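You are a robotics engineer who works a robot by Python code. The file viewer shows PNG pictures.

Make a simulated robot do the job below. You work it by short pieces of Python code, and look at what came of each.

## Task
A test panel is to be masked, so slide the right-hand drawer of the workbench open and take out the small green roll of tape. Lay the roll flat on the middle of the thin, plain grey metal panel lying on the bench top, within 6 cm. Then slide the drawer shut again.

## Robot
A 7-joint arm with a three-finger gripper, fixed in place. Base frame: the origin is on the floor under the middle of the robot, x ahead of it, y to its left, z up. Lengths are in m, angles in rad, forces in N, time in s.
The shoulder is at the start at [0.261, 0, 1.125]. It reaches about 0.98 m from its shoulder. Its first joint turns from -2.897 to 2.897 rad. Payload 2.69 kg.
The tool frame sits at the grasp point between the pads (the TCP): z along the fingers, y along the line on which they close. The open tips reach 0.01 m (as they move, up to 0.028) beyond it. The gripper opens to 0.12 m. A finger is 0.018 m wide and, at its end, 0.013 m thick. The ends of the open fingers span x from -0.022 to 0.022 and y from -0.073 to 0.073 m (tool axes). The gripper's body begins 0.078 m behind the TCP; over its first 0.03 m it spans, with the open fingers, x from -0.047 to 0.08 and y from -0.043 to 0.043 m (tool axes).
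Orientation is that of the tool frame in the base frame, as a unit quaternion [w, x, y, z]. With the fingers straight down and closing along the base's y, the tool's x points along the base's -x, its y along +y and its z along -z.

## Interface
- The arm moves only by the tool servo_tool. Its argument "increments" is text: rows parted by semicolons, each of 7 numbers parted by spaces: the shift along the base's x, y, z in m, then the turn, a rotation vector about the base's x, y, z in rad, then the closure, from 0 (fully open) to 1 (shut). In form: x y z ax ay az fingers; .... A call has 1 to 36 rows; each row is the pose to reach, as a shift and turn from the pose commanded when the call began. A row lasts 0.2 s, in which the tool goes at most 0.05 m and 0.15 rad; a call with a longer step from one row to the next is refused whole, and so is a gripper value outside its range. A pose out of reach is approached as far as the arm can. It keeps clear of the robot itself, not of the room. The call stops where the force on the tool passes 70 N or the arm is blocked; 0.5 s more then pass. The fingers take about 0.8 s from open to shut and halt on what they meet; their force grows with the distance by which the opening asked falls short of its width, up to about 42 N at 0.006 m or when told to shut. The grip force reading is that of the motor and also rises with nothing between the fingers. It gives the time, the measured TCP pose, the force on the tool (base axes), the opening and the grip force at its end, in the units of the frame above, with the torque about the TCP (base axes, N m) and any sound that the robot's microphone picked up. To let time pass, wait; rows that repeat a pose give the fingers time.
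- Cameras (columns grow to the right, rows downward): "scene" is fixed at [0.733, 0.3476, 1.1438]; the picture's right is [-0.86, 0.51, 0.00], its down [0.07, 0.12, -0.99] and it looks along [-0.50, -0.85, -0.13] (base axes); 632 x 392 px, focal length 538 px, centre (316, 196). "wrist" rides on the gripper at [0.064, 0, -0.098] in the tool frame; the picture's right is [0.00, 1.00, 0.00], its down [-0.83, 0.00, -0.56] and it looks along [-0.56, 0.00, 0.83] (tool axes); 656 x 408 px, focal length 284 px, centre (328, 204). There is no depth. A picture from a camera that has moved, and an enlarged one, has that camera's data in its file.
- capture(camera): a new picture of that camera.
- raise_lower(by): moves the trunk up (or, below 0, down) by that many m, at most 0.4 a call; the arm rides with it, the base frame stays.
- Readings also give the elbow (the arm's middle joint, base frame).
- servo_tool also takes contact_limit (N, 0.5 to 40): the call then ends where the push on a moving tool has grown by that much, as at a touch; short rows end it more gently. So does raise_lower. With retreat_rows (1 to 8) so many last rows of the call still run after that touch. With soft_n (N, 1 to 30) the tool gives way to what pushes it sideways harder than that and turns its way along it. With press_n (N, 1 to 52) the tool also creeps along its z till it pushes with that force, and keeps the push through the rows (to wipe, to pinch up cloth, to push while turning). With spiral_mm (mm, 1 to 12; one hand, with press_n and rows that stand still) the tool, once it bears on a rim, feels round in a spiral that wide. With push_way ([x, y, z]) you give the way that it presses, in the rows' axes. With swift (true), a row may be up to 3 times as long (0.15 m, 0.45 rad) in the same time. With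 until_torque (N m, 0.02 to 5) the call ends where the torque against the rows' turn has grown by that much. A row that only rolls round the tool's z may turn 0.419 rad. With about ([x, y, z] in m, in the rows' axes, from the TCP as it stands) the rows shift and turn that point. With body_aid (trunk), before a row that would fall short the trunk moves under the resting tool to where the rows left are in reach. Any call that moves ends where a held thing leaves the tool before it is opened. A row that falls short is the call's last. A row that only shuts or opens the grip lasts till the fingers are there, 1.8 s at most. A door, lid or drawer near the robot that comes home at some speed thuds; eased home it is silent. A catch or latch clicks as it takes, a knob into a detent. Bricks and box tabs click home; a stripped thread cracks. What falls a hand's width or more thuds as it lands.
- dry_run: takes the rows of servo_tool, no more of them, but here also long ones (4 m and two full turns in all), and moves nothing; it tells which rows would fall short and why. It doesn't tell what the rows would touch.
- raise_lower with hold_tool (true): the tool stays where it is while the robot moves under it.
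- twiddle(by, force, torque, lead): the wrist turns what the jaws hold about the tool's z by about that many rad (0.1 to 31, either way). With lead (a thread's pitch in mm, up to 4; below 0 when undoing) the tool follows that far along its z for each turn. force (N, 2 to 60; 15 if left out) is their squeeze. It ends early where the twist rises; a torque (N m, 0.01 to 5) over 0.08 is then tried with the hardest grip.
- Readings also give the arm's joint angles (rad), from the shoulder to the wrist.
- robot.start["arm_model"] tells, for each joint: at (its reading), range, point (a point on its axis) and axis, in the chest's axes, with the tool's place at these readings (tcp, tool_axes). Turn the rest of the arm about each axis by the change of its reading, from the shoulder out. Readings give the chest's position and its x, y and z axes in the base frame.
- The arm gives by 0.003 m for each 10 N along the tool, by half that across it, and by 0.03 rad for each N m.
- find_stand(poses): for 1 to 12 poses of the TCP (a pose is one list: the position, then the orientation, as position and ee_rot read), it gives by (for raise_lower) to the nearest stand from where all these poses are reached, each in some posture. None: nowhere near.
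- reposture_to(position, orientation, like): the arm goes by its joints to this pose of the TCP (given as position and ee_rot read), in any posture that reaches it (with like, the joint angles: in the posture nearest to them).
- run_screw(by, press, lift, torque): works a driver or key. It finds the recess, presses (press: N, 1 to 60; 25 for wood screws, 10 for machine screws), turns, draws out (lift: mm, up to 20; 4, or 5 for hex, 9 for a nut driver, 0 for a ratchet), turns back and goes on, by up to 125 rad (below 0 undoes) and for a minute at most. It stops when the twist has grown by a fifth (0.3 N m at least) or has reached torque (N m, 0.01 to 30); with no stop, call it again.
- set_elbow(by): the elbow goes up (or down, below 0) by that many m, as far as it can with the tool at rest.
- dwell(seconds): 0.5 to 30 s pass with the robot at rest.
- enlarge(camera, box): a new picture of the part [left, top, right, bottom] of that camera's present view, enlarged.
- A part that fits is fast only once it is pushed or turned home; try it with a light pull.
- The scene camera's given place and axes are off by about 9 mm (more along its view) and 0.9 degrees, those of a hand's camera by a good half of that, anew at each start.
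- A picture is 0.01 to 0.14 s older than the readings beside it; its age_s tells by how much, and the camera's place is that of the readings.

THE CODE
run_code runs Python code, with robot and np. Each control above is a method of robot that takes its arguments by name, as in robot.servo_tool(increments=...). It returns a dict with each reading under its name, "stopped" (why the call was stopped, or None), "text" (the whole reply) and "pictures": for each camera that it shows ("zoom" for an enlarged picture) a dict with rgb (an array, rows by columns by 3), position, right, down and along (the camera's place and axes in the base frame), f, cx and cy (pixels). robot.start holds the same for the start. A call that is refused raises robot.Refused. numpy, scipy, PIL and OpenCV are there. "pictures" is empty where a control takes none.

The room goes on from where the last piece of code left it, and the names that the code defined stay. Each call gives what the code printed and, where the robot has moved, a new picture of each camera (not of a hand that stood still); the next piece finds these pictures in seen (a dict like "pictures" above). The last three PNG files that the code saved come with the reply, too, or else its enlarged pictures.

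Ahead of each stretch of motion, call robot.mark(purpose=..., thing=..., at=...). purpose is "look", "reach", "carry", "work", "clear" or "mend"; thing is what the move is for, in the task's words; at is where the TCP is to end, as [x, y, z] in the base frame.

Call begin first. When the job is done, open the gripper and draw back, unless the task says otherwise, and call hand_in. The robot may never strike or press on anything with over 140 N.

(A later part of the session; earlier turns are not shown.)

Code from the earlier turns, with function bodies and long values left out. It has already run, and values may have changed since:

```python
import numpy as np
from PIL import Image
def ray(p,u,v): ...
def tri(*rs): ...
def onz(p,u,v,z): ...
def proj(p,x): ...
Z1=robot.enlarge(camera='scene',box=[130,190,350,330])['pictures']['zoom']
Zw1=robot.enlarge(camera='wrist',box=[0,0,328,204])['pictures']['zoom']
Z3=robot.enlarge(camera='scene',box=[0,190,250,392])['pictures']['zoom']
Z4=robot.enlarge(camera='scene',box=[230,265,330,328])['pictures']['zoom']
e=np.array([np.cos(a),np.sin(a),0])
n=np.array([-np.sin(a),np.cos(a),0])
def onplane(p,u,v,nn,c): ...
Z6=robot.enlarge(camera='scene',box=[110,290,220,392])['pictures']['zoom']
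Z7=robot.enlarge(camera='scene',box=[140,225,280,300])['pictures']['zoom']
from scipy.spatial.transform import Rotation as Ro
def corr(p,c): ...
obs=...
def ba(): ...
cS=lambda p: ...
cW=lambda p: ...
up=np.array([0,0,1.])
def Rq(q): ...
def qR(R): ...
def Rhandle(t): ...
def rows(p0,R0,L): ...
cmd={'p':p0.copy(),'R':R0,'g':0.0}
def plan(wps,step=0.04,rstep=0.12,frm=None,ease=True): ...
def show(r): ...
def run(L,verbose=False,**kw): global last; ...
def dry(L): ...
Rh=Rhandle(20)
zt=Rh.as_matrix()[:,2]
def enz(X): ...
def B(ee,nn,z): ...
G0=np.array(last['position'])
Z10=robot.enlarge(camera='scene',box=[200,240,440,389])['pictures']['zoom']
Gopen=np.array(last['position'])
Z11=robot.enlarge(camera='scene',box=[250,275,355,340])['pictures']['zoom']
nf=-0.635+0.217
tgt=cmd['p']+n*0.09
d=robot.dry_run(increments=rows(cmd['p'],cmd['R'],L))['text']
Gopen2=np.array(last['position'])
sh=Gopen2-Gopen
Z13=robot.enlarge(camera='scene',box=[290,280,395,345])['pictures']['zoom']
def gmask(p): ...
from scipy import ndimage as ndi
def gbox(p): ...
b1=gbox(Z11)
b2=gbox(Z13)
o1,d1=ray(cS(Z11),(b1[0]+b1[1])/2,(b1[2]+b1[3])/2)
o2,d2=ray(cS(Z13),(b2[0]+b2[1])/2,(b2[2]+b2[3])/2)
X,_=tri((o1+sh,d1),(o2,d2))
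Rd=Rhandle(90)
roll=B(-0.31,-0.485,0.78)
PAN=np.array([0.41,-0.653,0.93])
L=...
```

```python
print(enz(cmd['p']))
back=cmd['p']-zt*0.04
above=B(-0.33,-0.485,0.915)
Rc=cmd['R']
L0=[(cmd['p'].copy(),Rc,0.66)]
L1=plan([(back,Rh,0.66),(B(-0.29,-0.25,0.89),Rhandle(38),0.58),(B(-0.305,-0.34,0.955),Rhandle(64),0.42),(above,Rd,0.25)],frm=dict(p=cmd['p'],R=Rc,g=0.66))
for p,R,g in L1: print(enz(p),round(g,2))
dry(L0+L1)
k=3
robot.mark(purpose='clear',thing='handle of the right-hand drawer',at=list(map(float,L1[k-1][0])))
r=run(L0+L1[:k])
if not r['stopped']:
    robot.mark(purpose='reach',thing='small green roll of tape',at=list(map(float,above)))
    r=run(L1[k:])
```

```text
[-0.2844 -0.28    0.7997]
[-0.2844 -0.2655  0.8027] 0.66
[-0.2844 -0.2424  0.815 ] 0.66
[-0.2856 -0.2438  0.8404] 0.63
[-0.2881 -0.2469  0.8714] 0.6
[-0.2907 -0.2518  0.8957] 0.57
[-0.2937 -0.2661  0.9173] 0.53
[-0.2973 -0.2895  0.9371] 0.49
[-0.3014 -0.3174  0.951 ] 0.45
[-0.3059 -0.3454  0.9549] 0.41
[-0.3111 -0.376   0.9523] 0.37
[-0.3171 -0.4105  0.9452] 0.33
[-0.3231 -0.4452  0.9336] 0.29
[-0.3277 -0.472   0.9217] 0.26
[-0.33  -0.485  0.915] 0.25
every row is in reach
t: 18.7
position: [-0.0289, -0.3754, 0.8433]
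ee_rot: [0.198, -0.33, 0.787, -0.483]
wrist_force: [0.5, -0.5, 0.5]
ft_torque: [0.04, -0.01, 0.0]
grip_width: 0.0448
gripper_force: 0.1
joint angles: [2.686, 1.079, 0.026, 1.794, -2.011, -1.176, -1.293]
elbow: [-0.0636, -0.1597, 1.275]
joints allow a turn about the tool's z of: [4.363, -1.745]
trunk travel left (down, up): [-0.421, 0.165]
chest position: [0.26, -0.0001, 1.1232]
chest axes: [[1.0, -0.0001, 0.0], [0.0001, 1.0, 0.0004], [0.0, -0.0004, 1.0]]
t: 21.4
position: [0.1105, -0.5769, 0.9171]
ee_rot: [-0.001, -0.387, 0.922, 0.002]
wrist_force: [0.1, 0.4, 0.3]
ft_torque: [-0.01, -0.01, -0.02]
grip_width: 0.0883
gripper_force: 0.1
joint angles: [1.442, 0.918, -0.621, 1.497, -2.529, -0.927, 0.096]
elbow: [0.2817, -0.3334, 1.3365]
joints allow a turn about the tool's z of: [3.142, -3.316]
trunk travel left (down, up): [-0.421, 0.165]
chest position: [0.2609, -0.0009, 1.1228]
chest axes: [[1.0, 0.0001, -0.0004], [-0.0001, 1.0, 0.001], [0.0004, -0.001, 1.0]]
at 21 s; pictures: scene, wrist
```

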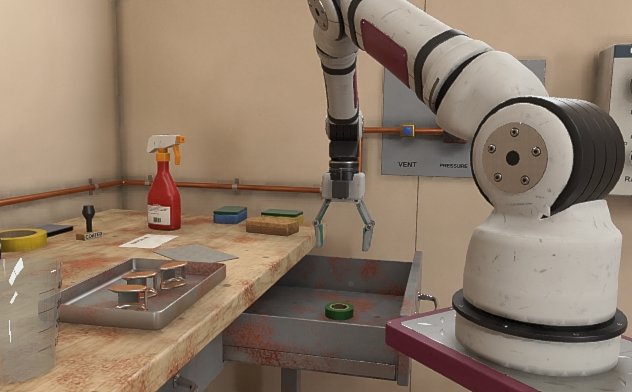

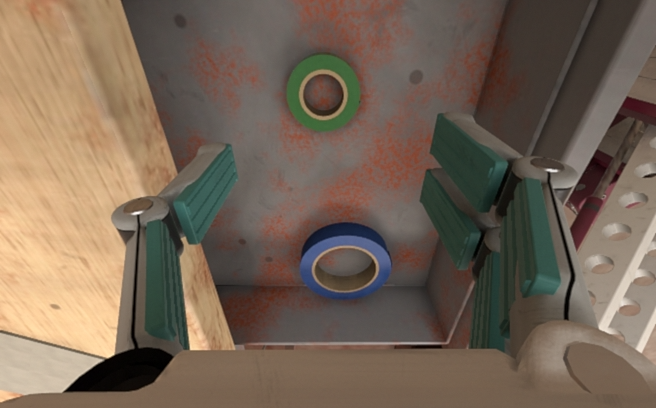

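```python
W2=seen['wrist'];r2=last
Zw6=robot.enlarge(camera='wrist',box=[240,30,450,160])['pictures']['zoom']
Z14=robot.enlarge(camera='scene',box=[250,150,430,262])['pictures']['zoom']
```

```text
at 21 s; pictures: 047_zoom.png, 048_zoom.png
```

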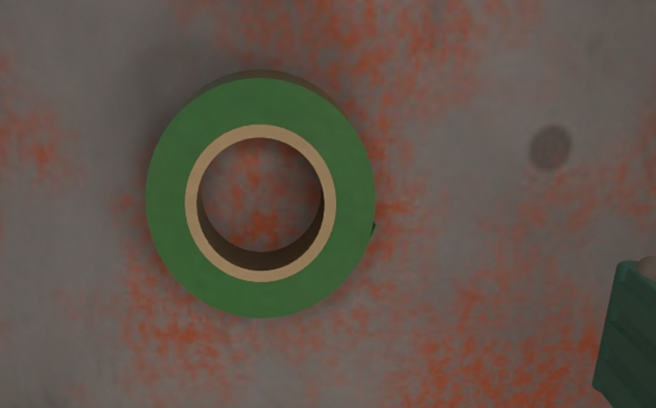

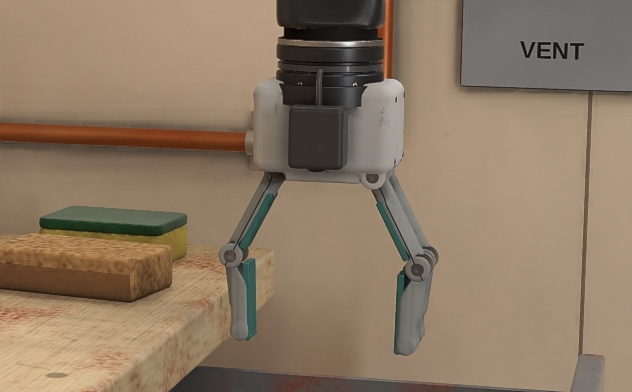

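```python
obs['roll']=[('w',Zw6,261,206,2),('s',Z13,296,160,2)]
obs['sp1']=[('w',Zw6,550,148,2),('s',Z13,526,223,2)]
obs['sp2']=[('w',W2,180.5,21.5,1),('s',Z13,28,138,2)]
cs,cw,zb,P=ba()
for k in ('roll','sp1','sp2','fl'): print(k,P[k],enz(P[k]))
zr=P['roll'][2]
pts=[enz(onz(cW(Zw6),u,v,zr)) for u,v in [(146,200),(375,200),(260,77),(260,318)]];print(pts)
print('bench edge',[enz(onz(cW(W2),u,v,0.868)) for u,v in [(122,2),(170,152),(232,340)]])
Tp=np.array(r2['position']);print(enz(Tp))
for nm,u,v,de in [('tip1',248,341,0.009),('tip2',403,355,0.022),('knuckle',218,255,0.009),('body',252,130,0.03),('wrist',277,10,0)]:
    print(nm,enz(onplane(cS(Z14),u,v,e,Tp@e+de)-Tp))
```

```text
cost 8.094881329323686 cs [-0.005  -0.0052 -0.0001  0.008   0.013  -0.0145] cw [-0.0036  0.0041 -0.0002 -0.0032 -0.0029 -0.0001] zb 0.8989839093629655 0.0014006550364751937
roll [ 0.1136 -0.5827  0.7682] [-0.3343 -0.4906  0.7682]
sp1 [ 0.0477 -0.534   0.7491] [-0.346  -0.4095  0.7491]
sp2 [ 0.1584 -0.6994  0.749 ] [-0.3857 -0.6045  0.749 ]
fl [ 0.2923 -0.604   0.8   ] [-0.2237 -0.6327  0.8   ]
[array([-0.3357, -0.5214,  0.7682]), array([-0.3361, -0.4598,  0.7682]), array([-0.3653, -0.4907,  0.7682]), array([-0.3032, -0.4909,  0.7682])]
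bench edge [array([-0.3955, -0.5759,  0.868 ]), array([-0.3263, -0.5762,  0.868 ]), array([-0.1371, -0.5755,  0.868 ])]
[-0.3323 -0.4843  0.9171]
tip1 [ 0.009  -0.0472 -0.02  ]
tip2 [ 0.022   0.0489 -0.0189]
knuckle [ 0.009  -0.0667  0.0316]
body [ 0.03   -0.0422  0.1106]
wrist [-0.     -0.0352  0.1794]
at 21 s; pictures: none, as the robot has not moved
```

```python
cmd['p']=np.array(last['position']);cmd['R']=Rq(last['ee_rot'])
gr=B(-0.3343,-0.4902,0.7772)
L=plan([(B(-0.334,-0.488,0.83),Rd,0.3),(gr,Rd,0.3)],step=0.028);print(len(L))
robot.mark(purpose='reach',thing='small green roll of tape',at=list(map(float,gr)))
r=run(L)
err=enz(np.array(r['position'])-gr);print(err)
if not r['stopped'] and np.linalg.norm(r['wrist_force'])<3 and np.abs(err).max()<0.0025:
    r=run([(cmd['p'].copy(),Rd,0.56)])
Z15=robot.enlarge(camera='scene',box=[270,245,410,332])['pictures']['zoom']
```

```text
7
t: 23.2
position: [0.1135, -0.5816, 0.7777]
ee_rot: [0.0, -0.387, 0.922, -0.002]
wrist_force: [-0.3, 0.0, 0.8]
ft_torque: [-0.02, -0.02, 0.02]
grip_width: 0.0855
gripper_force: 0.0
joint angles: [1.508, 1.152, -0.506, 1.44, -2.416, -0.737, 0.037]
elbow: [0.2661, -0.3711, 1.2501]
joints allow a turn about the tool's z of: [3.142, -3.316]
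trunk travel left (down, up): [-0.421, 0.165]
chest position: [0.2613, -0.0027, 1.1218]
chest axes: [[1.0, 0.0, -0.0004], [0.0, 1.0, 0.0011], [0.0004, -0.0011, 1.0]]
[0.0007 0.0004 0.0005]
t: 24.4
position: [0.1139, -0.5818, 0.7775]
ee_rot: [-0.001, -0.385, 0.923, -0.001]
wrist_force: [-0.7, 0.1, -0.5]
mean force: [0.16, -0.1, -0.08]
ft_torque: [-0.01, -0.02, 0.01]
grip_width: 0.061
gripper_force: 41.1
joint angles: [1.504, 1.155, -0.511, 1.436, -2.416, -0.742, 0.045]
elbow: [0.2685, -0.3721, 1.2506]
joints allow a turn about the tool's z of: [3.142, -3.316]
trunk travel left (down, up): [-0.421, 0.165]
chest position: [0.2613, -0.0028, 1.1218]
chest axes: [[1.0, 0.0, -0.0004], [0.0, 1.0, 0.0011], [0.0004, -0.0011, 1.0]]
at 24 s; pictures: scene, wrist, 051_zoom.png
```

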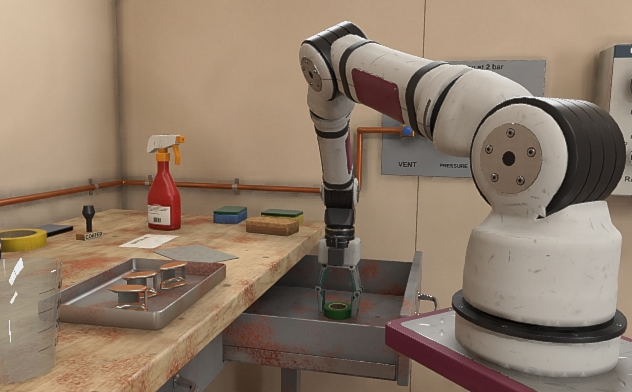

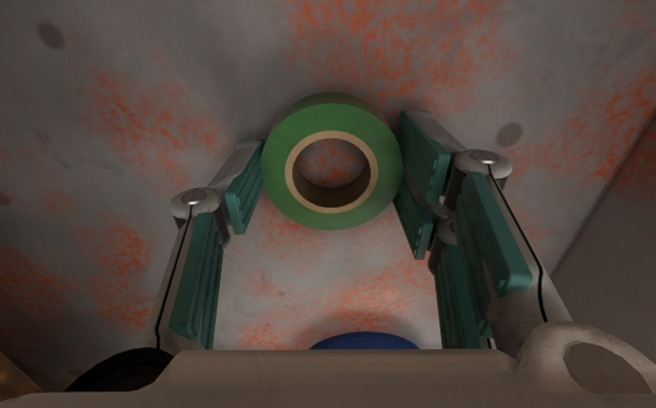

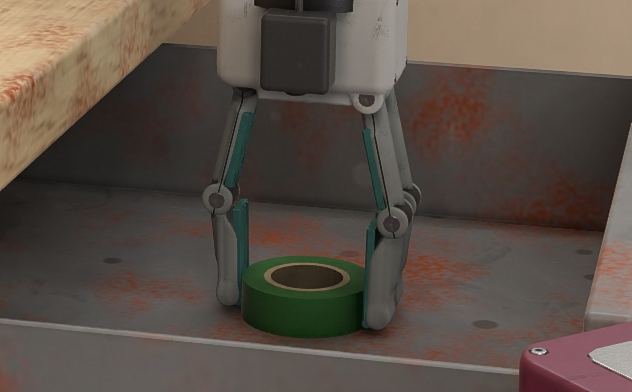

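```python
Wg=seen['wrist']
zp=zb+0.002
C=[onz(p,u,v,zp) for p,u,v in [(cS(Z7),56,146),(cS(Z7),257,112),(cS(Z7),447,174),(cW(Zw1),168,149)]]
print(np.array(C));PC=np.mean(C,0);print(PC,enz(PC))
print('cork',enz(onz(cS(Z1),333,118,zb)),enz(onz(cS(Z1),447,129,zb)),'bottle',enz(onz(cS(Z1),105,113,zb)))
ov=np.array([PC[0],PC[1],0.965])
L=plan([(B(-0.334,-0.488,0.90),Rd,0.56),(B(-0.31,-0.52,0.975),Rd,0.56),(B(-0.23,-0.66,1.0),Rd,0.56),(ov,Rd,0.56)],step=0.035)
for p,R,g in L: print(enz(p))
dry(L)
robot.mark(purpose='carry',thing='small green roll of tape',at=[float(PC[0]),float(PC[1]),0.93])
r=run(L)
Z16=robot.enlarge(camera='scene',box=[125,195,265,282])['pictures']['zoom']
```

```text
[[ 0.4743 -0.7096  0.901 ]
 [ 0.3748 -0.7364  0.901 ]
 [ 0.3436 -0.585   0.901 ]
 [ 0.4418 -0.5631  0.901 ]]
[ 0.4086 -0.6485  0.901 ] [-0.1735 -0.7466  0.901 ]
cork [-0.4209 -0.7362  0.899 ] [-0.4066 -0.6311  0.899 ] bottle [-0.3808 -0.9272  0.899 ]
[-0.3343 -0.4896  0.7907]
[-0.3343 -0.4887  0.8176]
[-0.3342 -0.4882  0.8513]
[-0.3341 -0.488   0.885 ]
[-0.3322 -0.4902  0.9184]
[-0.324  -0.5008  0.9492]
[-0.3109 -0.5187  0.9742]
[-0.2942 -0.5457  0.985 ]
[-0.2781 -0.5745  0.9917]
[-0.2621 -0.6038  0.9962]
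[-0.2458 -0.6332  0.999 ]
[-0.2287 -0.6622  1.    ]
[-0.211  -0.6903  0.9948]
[-0.1937 -0.7167  0.9832]
[-0.1802 -0.7368  0.9714]
[-0.1735 -0.7466  0.965 ]
every row is in reach
t: 28.1
position: [0.4094, -0.6477, 0.963]
ee_rot: [-0.001, -0.385, 0.923, -0.001]
wrist_force: [0.6, 1.0, -0.2]
ft_torque: [0.01, 0.01, 0.02]
grip_width: 0.061
gripper_force: 41.2
joint angles: [1.005, 1.038, -0.724, 1.122, -2.484, -1.199, 0.653]
elbow: [0.4281, -0.3123, 1.2998]
joints allow a turn about the tool's z of: [2.443, -3.84]
trunk travel left (down, up): [-0.421, 0.165]
chest position: [0.2616, -0.0012, 1.1226]
chest axes: [[1.0, 0.0, -0.0007], [0.0, 1.0, 0.0011], [0.0007, -0.0011, 1.0]]
at 28 s; pictures: scene, wrist, 055_zoom.png
```

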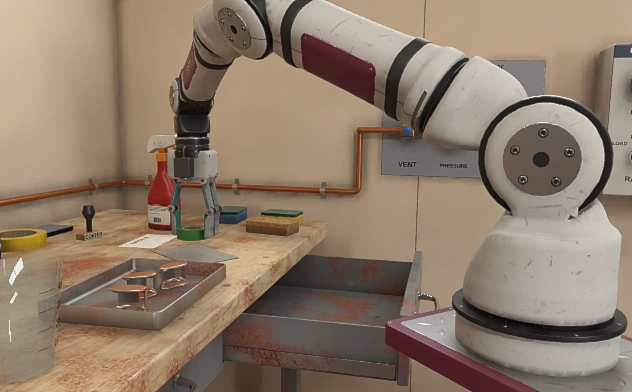

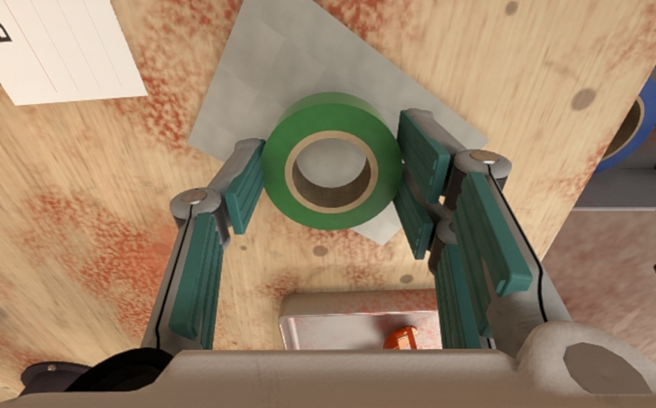

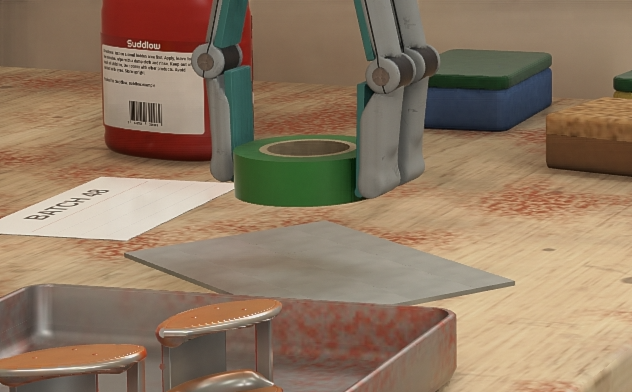

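```python
W3=seen['wrist']
c1=onz(cW(W3),187,144,zp);c2=onz(cW(W3),488,139,zp);c3=onz(cW(W3),382,245,zp)
mid=(c1+c2)/2;Tp=np.array(last['position'])
rc=onz(cW(W3),331,175,Tp[2]-0.0093)
print(c1,c2,c3,'mid',mid,'roll off',rc-Tp)
cmd['p']=Tp.copy()
xy=(mid+PC)/2-(rc-Tp)
robot.mark(purpose='carry',thing='small green roll of tape',at=[float(xy[0]),float(xy[1]),0.9295])
L=[(np.array([xy[0],xy[1],z]),Rd,0.56) for z in (0.950,0.940,0.935,0.9325,0.9305,0.9285,0.9265,0.925)]
r=run(L,contact_limit=3)
Z17=robot.enlarge(camera='scene',box=[135,205,255,280])['pictures']['zoom']
```

```text
[ 0.4767 -0.7076  0.901 ] [ 0.3449 -0.5823  0.901 ] [ 0.4435 -0.5601  0.901 ] mid [ 0.4108 -0.6449  0.901 ] roll off [ 0.0003 -0.0036 -0.0093]
t: 30.5
position: [0.4096, -0.6446, 0.9315]
ee_rot: [-0.001, -0.385, 0.923, -0.001]
wrist_force: [1.0, 0.7, 0.0]
ft_torque: [0.01, -0.02, -0.03]
grip_width: 0.061
gripper_force: 41.4
joint angles: [0.998, 1.066, -0.714, 1.166, -2.457, -1.136, 0.628]
elbow: [0.4322, -0.3123, 1.2867]
joints allow a turn about the tool's z of: [2.618, -3.84]
trunk travel left (down, up): [-0.421, 0.165]
chest position: [0.2616, -0.0012, 1.1226]
chest axes: [[1.0, 0.0, -0.0007], [0.0, 1.0, 0.0011], [0.0007, -0.0011, 1.0]]
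stopped in row 7: the force on the tool changed by as much as was asked; the commanded pose now lies on the row's line, as far along as the tool got
at 30 s; pictures: scene, wrist, 058_zoom.png
```

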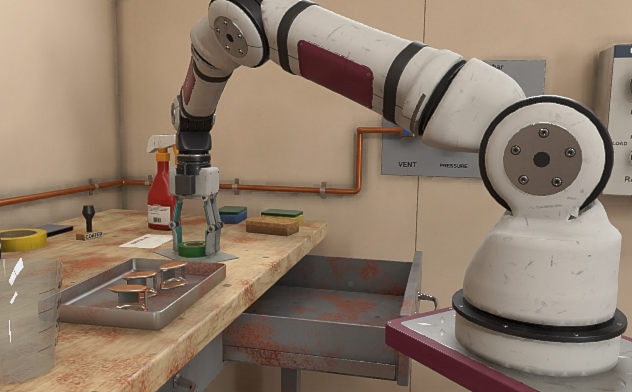

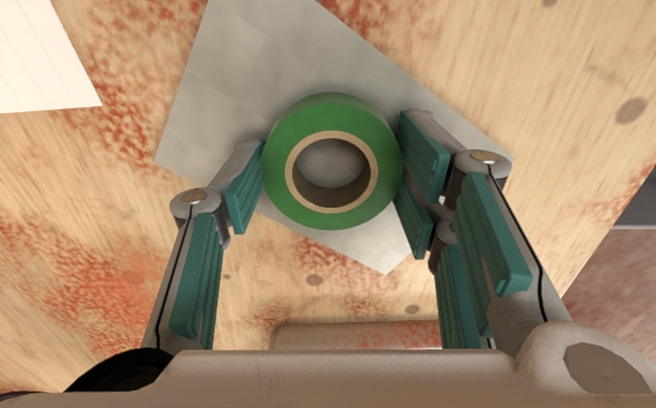

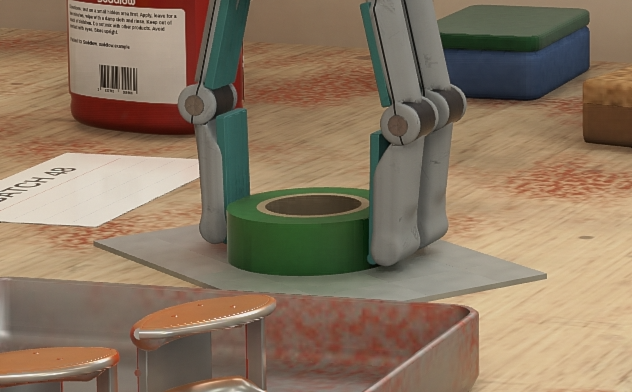

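```python
pl=cmd['p'].copy()
Gh=B(-0.2846,-0.2805,0.7995)
back=Gh-zt*0.045
L0=[(pl,cmd['R'],0.3)]
L1=plan([(pl+up*0.055,Rd,0.3),(B(-0.22,-0.58,1.01),Rhandle(80),0.38),(B(-0.275,-0.33,0.965),Rhandle(56),0.55),(B(-0.2846,-0.245,0.89),Rhandle(34),0.64),(back,Rh,0.66)],frm=dict(p=pl,R=cmd['R'],g=0.3))
for p,R,g in L1: print(enz(p),round(g,2))
d=robot.dry_run(increments=rows(cmd['p'],cmd['R'],L0+L1+[(Gh,Rh,.66)]+[(Gh-n*x,Rh,1) for x in (0.1,0.2,0.31)]))['text'];print(d)
if d.startswith('every'):
    k=3
    robot.mark(purpose='clear',thing='small green roll of tape',at=list(map(float,L1[k-1][0])))
    r=run(L0+L1[:k]);W4=r['pictures'].get('wrist')
    if W4 is not None: Image.fromarray(W4['rgb']).save('placed.png')
    if not r['stopped']:
        robot.mark(purpose='reach',thing='handle of the right-hand drawer',at=list(map(float,Gh)))
        r=run(L1[k:])
```

```text
[-0.1701 -0.7446  0.9468] 0.3
[-0.1701 -0.7446  0.9774] 0.3
[-0.1777 -0.7209  0.9983] 0.32
[-0.1891 -0.6849  1.004 ] 0.34
[-0.2003 -0.6485  1.0073] 0.35
[-0.2112 -0.6119  1.0093] 0.37
[-0.2213 -0.5751  1.01  ] 0.38
[-0.2307 -0.5381  1.0084] 0.41
[-0.2398 -0.5011  1.0048] 0.43
[-0.2486 -0.4643  0.9995] 0.46
[-0.2568 -0.4277  0.9925] 0.48
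[-0.2645 -0.3912  0.9839] 0.5
[-0.2711 -0.3551  0.9736] 0.53
[-0.2762 -0.3209  0.9613] 0.56
[-0.2802 -0.2889  0.9432] 0.58
[-0.2833 -0.2608  0.9188] 0.61
[-0.2846 -0.2453  0.8914] 0.64
[-0.2846 -0.2406  0.8599] 0.65
[-0.2846 -0.2385  0.8302] 0.66
[-0.2846 -0.2382  0.8149] 0.66
every row is in reach
t: 32.1
position: [0.3849, -0.6332, 0.9976]
ee_rot: [0.01, -0.385, 0.923, -0.023]
wrist_force: [-0.1, 0.2, -0.3]
ft_torque: [0.01, -0.02, -0.02]
grip_width: 0.0804
gripper_force: 0.1
joint angles: [0.991, 0.929, -0.752, 1.262, -2.461, -1.157, 0.562]
elbow: [0.4189, -0.2904, 1.3343]
joints allow a turn about the tool's z of: [2.618, -3.665]
trunk travel left (down, up): [-0.421, 0.165]
chest position: [0.2616, -0.0012, 1.1226]
chest axes: [[1.0, 0.0001, -0.0007], [-0.0001, 1.0, 0.0011], [0.0007, -0.0011, 1.0]]
t: 36.0
position: [-0.0311, -0.37, 0.8164]
ee_rot: [0.224, -0.316, 0.754, -0.53]
wrist_force: [-0.1, 0.1, 0.3]
ft_torque: [0.0, -0.03, 0.0]
grip_width: 0.0403
gripper_force: 0.0
joint angles: [2.463, 1.244, -0.302, 1.696, -1.784, -1.552, -1.417]
elbow: [-0.0455, -0.2309, 1.2161]
joints allow a turn about the tool's z of: [4.363, -1.745]
trunk travel left (down, up): [-0.421, 0.165]
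chest position: [0.261, 0.0002, 1.1245]
chest axes: [[1.0, 0.0, 0.0], [0.0, 1.0, 0.0005], [0.0, -0.0005, 1.0]]
at 36 s; pictures: scene, wrist
```

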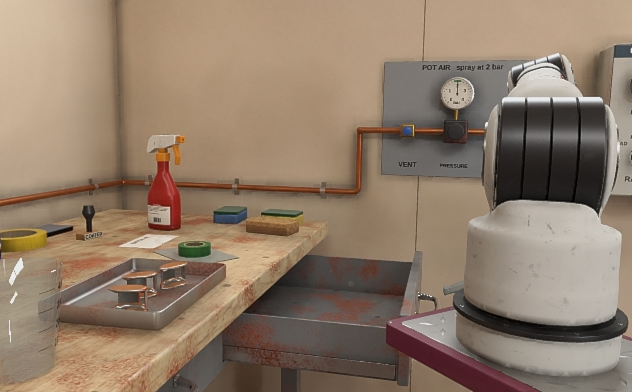

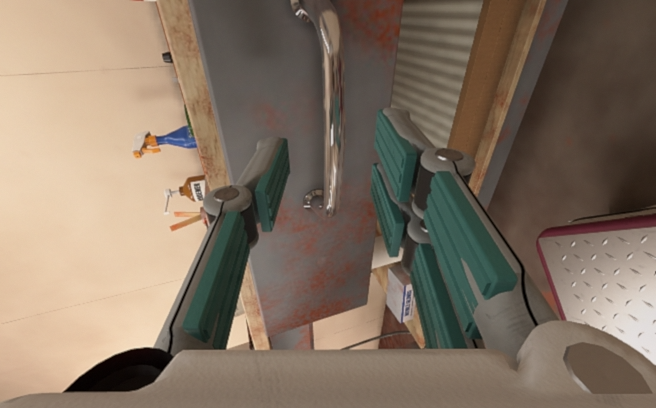

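```python
W5=seen['wrist']
print('flange now',enz(onz(cW(W5),313,199,P['fl'][2])),'was',enz(P['fl']))
cmd['p']=np.array(last['position'])
Gh=B(-0.2846,-0.2800,0.7988)
L=plan([(Gh,Rh,0.66)],step=0.025)
robot.mark(purpose='reach',thing='handle of the right-hand drawer',at=list(map(float,Gh)))
r=run(L+[(Gh,Rh,1.0)])
print(enz(np.array(r['position'])),enz(G0))
```

```text
flange now [-0.2161 -0.3358  0.8   ] was [-0.2237 -0.6327  0.8   ]
t: 37.4
position: [-0.0007, -0.3992, 0.7996]
ee_rot: [0.224, -0.315, 0.755, -0.529]
wrist_force: [-0.5, 1.2, 0.7]
ft_torque: [0.04, -0.04, -0.01]
grip_width: 0.0102
gripper_force: 42.1
joint angles: [2.407, 1.265, -0.262, 1.719, -1.721, -1.496, -1.433]
elbow: [-0.0318, -0.2511, 1.2064]
joints allow a turn about the tool's z of: [4.363, -1.571]
trunk travel left (down, up): [-0.421, 0.165]
chest position: [0.2611, -0.0, 1.1245]
chest axes: [[1.0, 0.0, -0.0001], [0.0, 1.0, 0.0006], [0.0001, -0.0006, 1.0]]
[-0.2842 -0.2803  0.7996] [-0.287  -0.5886  0.7986]
at 37 s; pictures: scene, wrist
```

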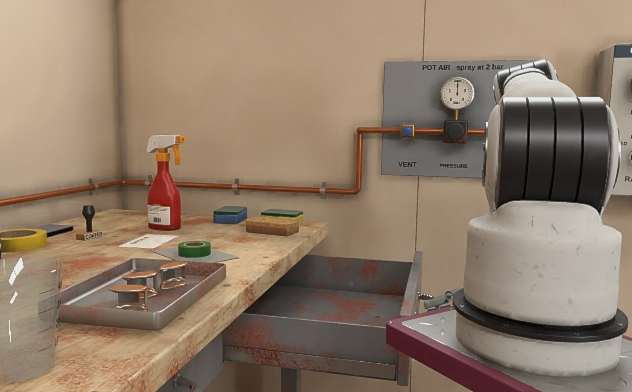

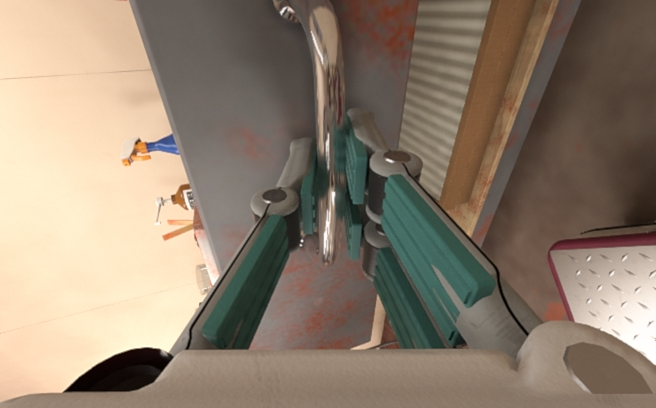

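```python
cmd['p']=np.array(last['position'])
home=G0+up*0.0003
L=plan([(home+n*0.015,Rh,1.0)],step=0.018);print(len(L))
robot.mark(purpose='work',thing='right-hand drawer',at=list(map(float,home)))
r=run(L,soft_n=10);print(enz(np.array(r['position'])-G0))
if not r['stopped']:
    rem=(cmd['p']-G0)@n
    L=[(cmd['p']-n*x,cmd['R'],1.0) for x in np.linspace(0,rem+0.007,9)[1:]]
    r=run(L,contact_limit=11);print(enz(np.array(r['position'])-G0))
```

```text
18
t: 41.5
position: [0.2073, -0.6057, 0.7987]
ee_rot: [0.222, -0.314, 0.756, -0.529]
wrist_force: [3.5, 3.3, 0.6]
ft_torque: [0.17, 0.02, -0.22]
grip_width: 0.0102
gripper_force: 41.8
joint angles: [2.002, 1.248, -0.01, 1.676, -1.309, -1.169, -1.337]
elbow: [0.1007, -0.3483, 1.2126]
joints allow a turn about the tool's z of: [4.363, -1.745]
trunk travel left (down, up): [-0.421, 0.165]
chest position: [0.2614, -0.0002, 1.1244]
chest axes: [[1.0, 0.0, -0.0004], [0.0, 1.0, 0.0008], [0.0004, -0.0008, 1.0]]
[0.0023 0.0152 0.0001]
t: 43.7
position: [0.2162, -0.6155, 0.7985]
ee_rot: [0.222, -0.314, 0.756, -0.529]
wrist_force: [-1.2, 4.1, 1.3]
ft_torque: [0.0, -0.07, -0.01]
grip_width: 0.0102
gripper_force: 42.0
joint angles: [1.983, 1.251, -0.003, 1.658, -1.293, -1.154, -1.328]
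elbow: [0.1082, -0.35, 1.2073]
joints allow a turn about the tool's z of: [4.363, -1.745]
trunk travel left (down, up): [-0.421, 0.165]
chest position: [0.2613, -0.0002, 1.1244]
chest axes: [[1.0, 0.0, -0.0002], [0.0, 1.0, 0.0008], [0.0002, -0.0008, 1.0]]
heard: click
stopped in row 8: the force on the tool changed by as much as was asked; the commanded pose now lies on the row's line, as far along as the tool got
[ 0.0016  0.002  -0.0001]
at 44 s; pictures: scene, wrist
```

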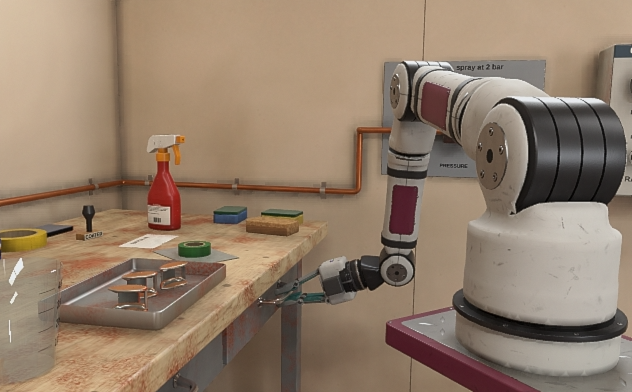

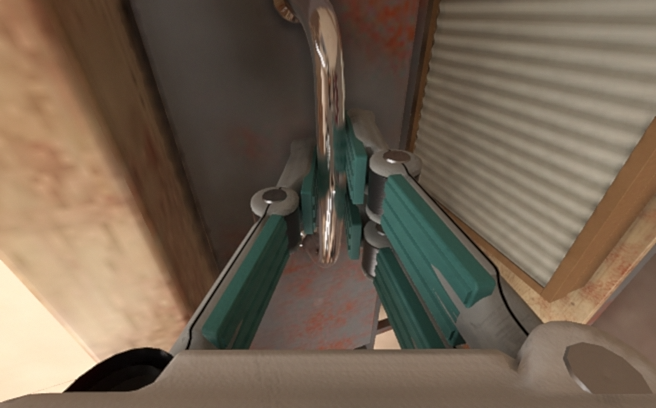

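```python
Z18=robot.enlarge(camera='scene',box=[230,265,330,328])['pictures']['zoom']
Z19=robot.enlarge(camera='scene',box=[110,290,220,392])['pictures']['zoom']
Image.fromarray(np.vstack([np.hstack([Z4['rgb'],Z6['rgb']]),np.hstack([Z18['rgb'],Z19['rgb']])])).save('cmp.png')
```

```text
at 44 s; pictures: cmp.png
```

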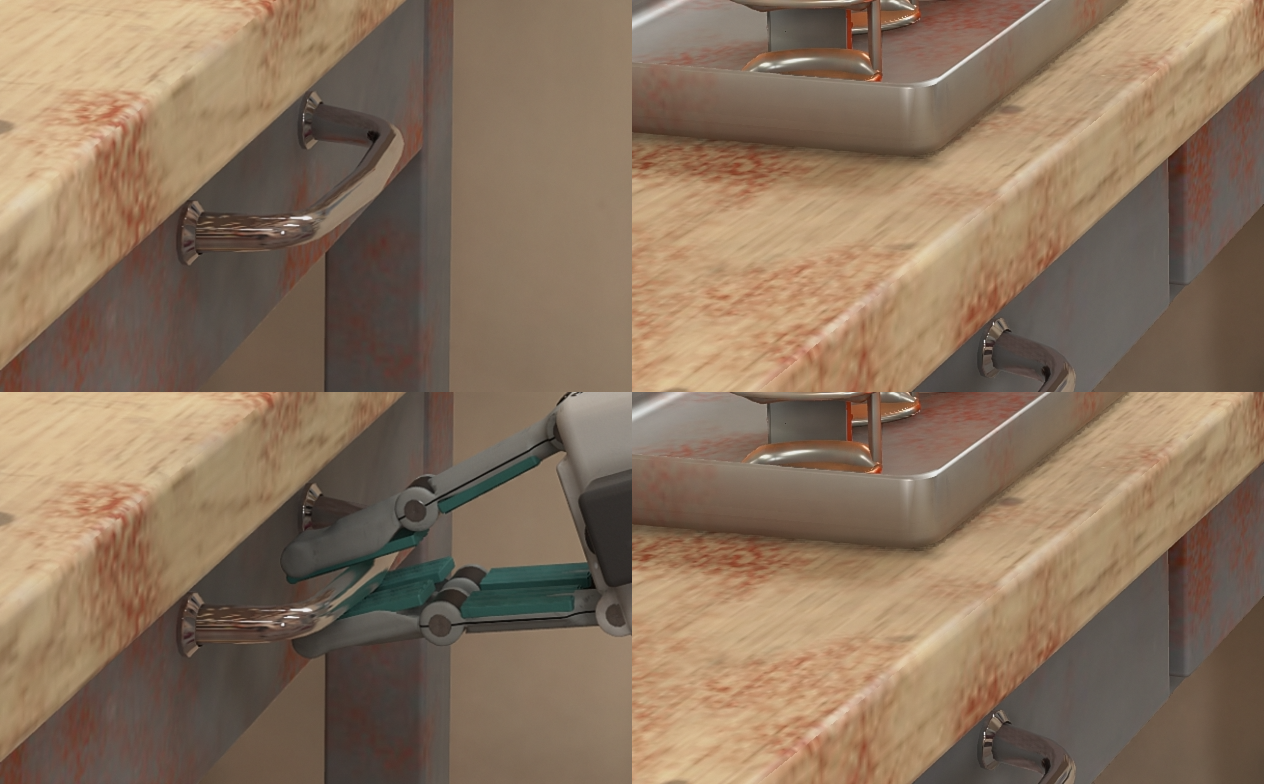

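```python
p=cmd['p'].copy();end=p-zt*0.17
L=[(p,cmd['R'],0.68)]+plan([(p-zt*0.06,Rh,0.66),(end,Rh,0.0)],step=0.03,frm=dict(p=p,R=cmd['R'],g=0.68))
dry(L)
robot.mark(purpose='clear',thing='handle of the right-hand drawer',at=list(map(float,end)))
r=run(L)
Z20=robot.enlarge(camera='scene',box=[230,265,330,328])['pictures']['zoom']
Z21=robot.enlarge(camera='scene',box=[0,190,250,392])['pictures']['zoom']
Z22=robot.enlarge(camera='scene',box=[140,225,280,300])['pictures']['zoom']
b=gbox(Z22);X=onz(cS(Z22),(b[0]+b[1])/2,(b[2]+b[3])/2,zp+0.0095);print(X,PC,np.linalg.norm((X-PC)[:2]))
Image.fromarray(np.vstack([np.hstack([Z4['rgb'],Z20['rgb']]),np.hstack([Z3['rgb'],Z21['rgb']]),np.hstack([Z7['rgb'],Z22['rgb']])])).save('final.png')
```

```text
every row is in reach
t: 46.2
position: [0.1013, -0.5046, 0.8569]
ee_rot: [0.22, -0.317, 0.755, -0.53]
wrist_force: [-0.3, -0.2, 0.2]
ft_torque: [0.0, 0.0, 0.0]
grip_width: 0.1197
gripper_force: 0.0
joint angles: [2.175, 1.096, -0.166, 1.855, -1.517, -1.356, -1.363]
elbow: [0.0465, -0.298, 1.2686]
joints allow a turn about the tool's z of: [4.363, -1.571]
trunk travel left (down, up): [-0.421, 0.165]
chest position: [0.2612, -0.0002, 1.1244]
chest axes: [[1.0, 0.0, -0.0002], [0.0, 1.0, 0.0008], [0.0002, -0.0008, 1.0]]
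[ 0.4089 -0.6495  0.9105] [ 0.4086 -0.6485  0.901 ] 0.001002571524783164
at 46 s; pictures: scene, wrist, final.png
```

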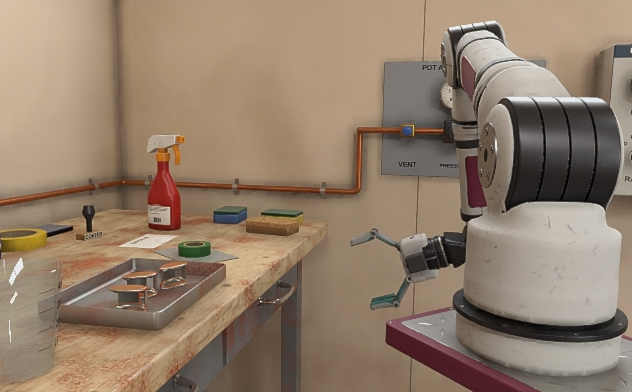

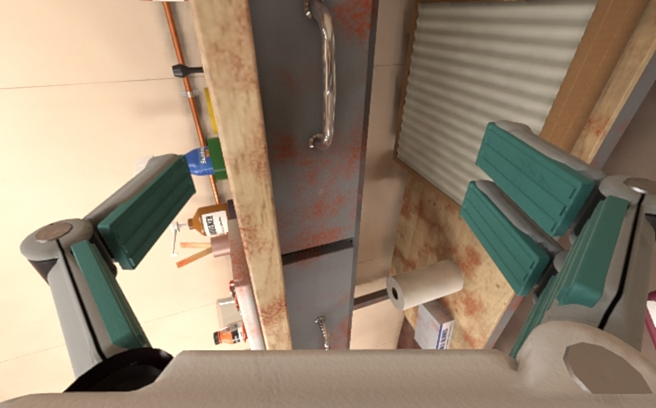

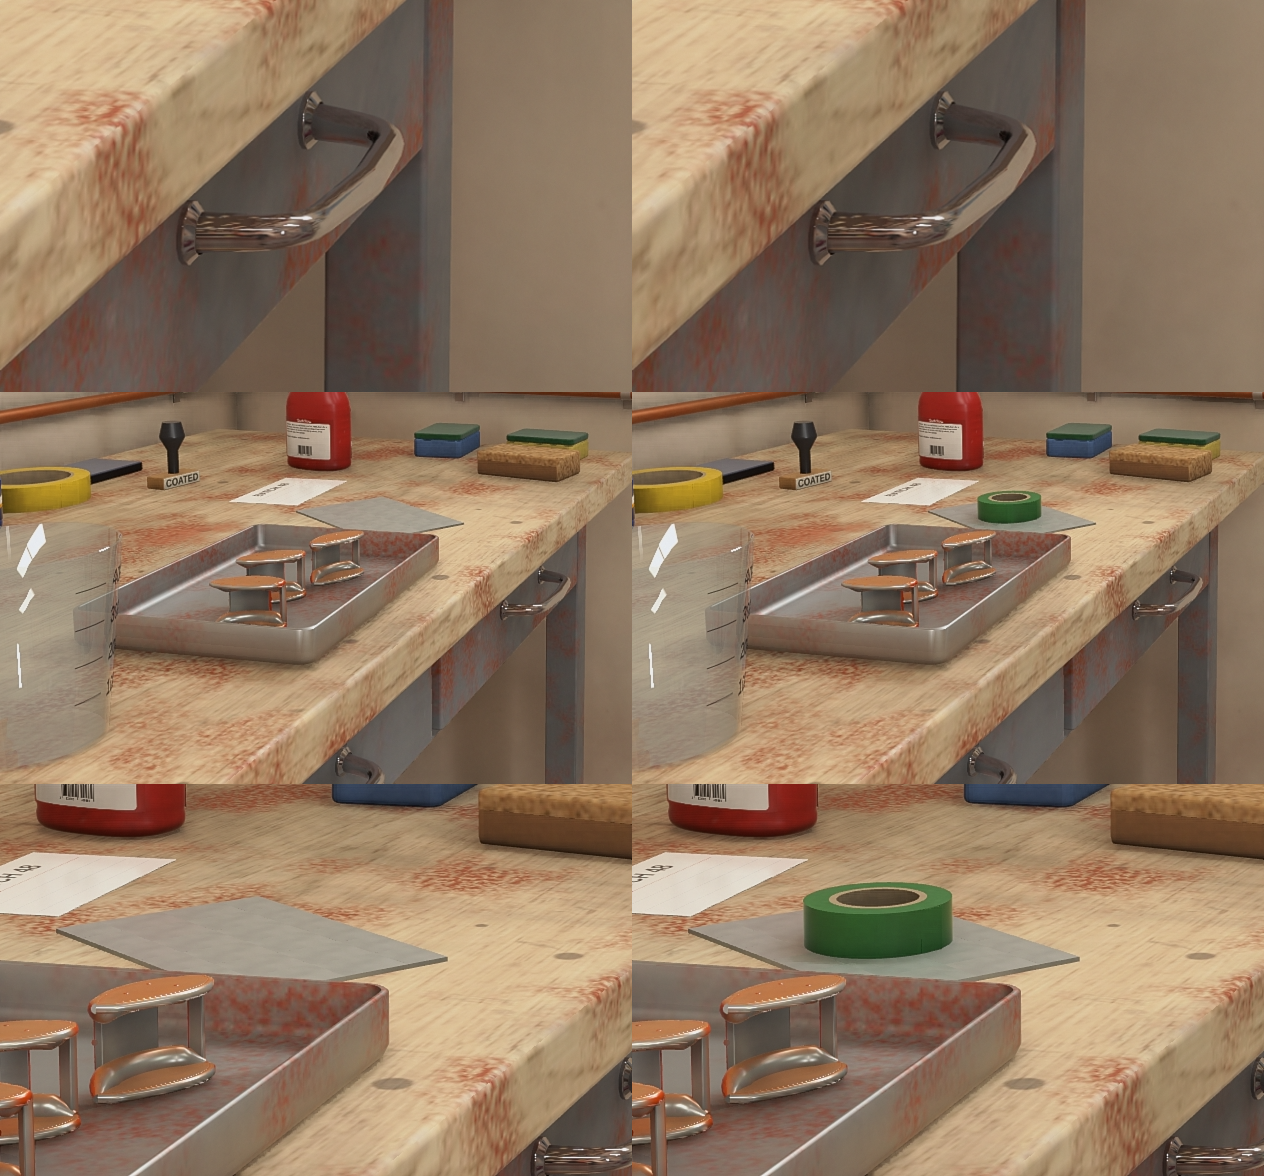

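Request:
hand_in()

```text
Handed in.
```

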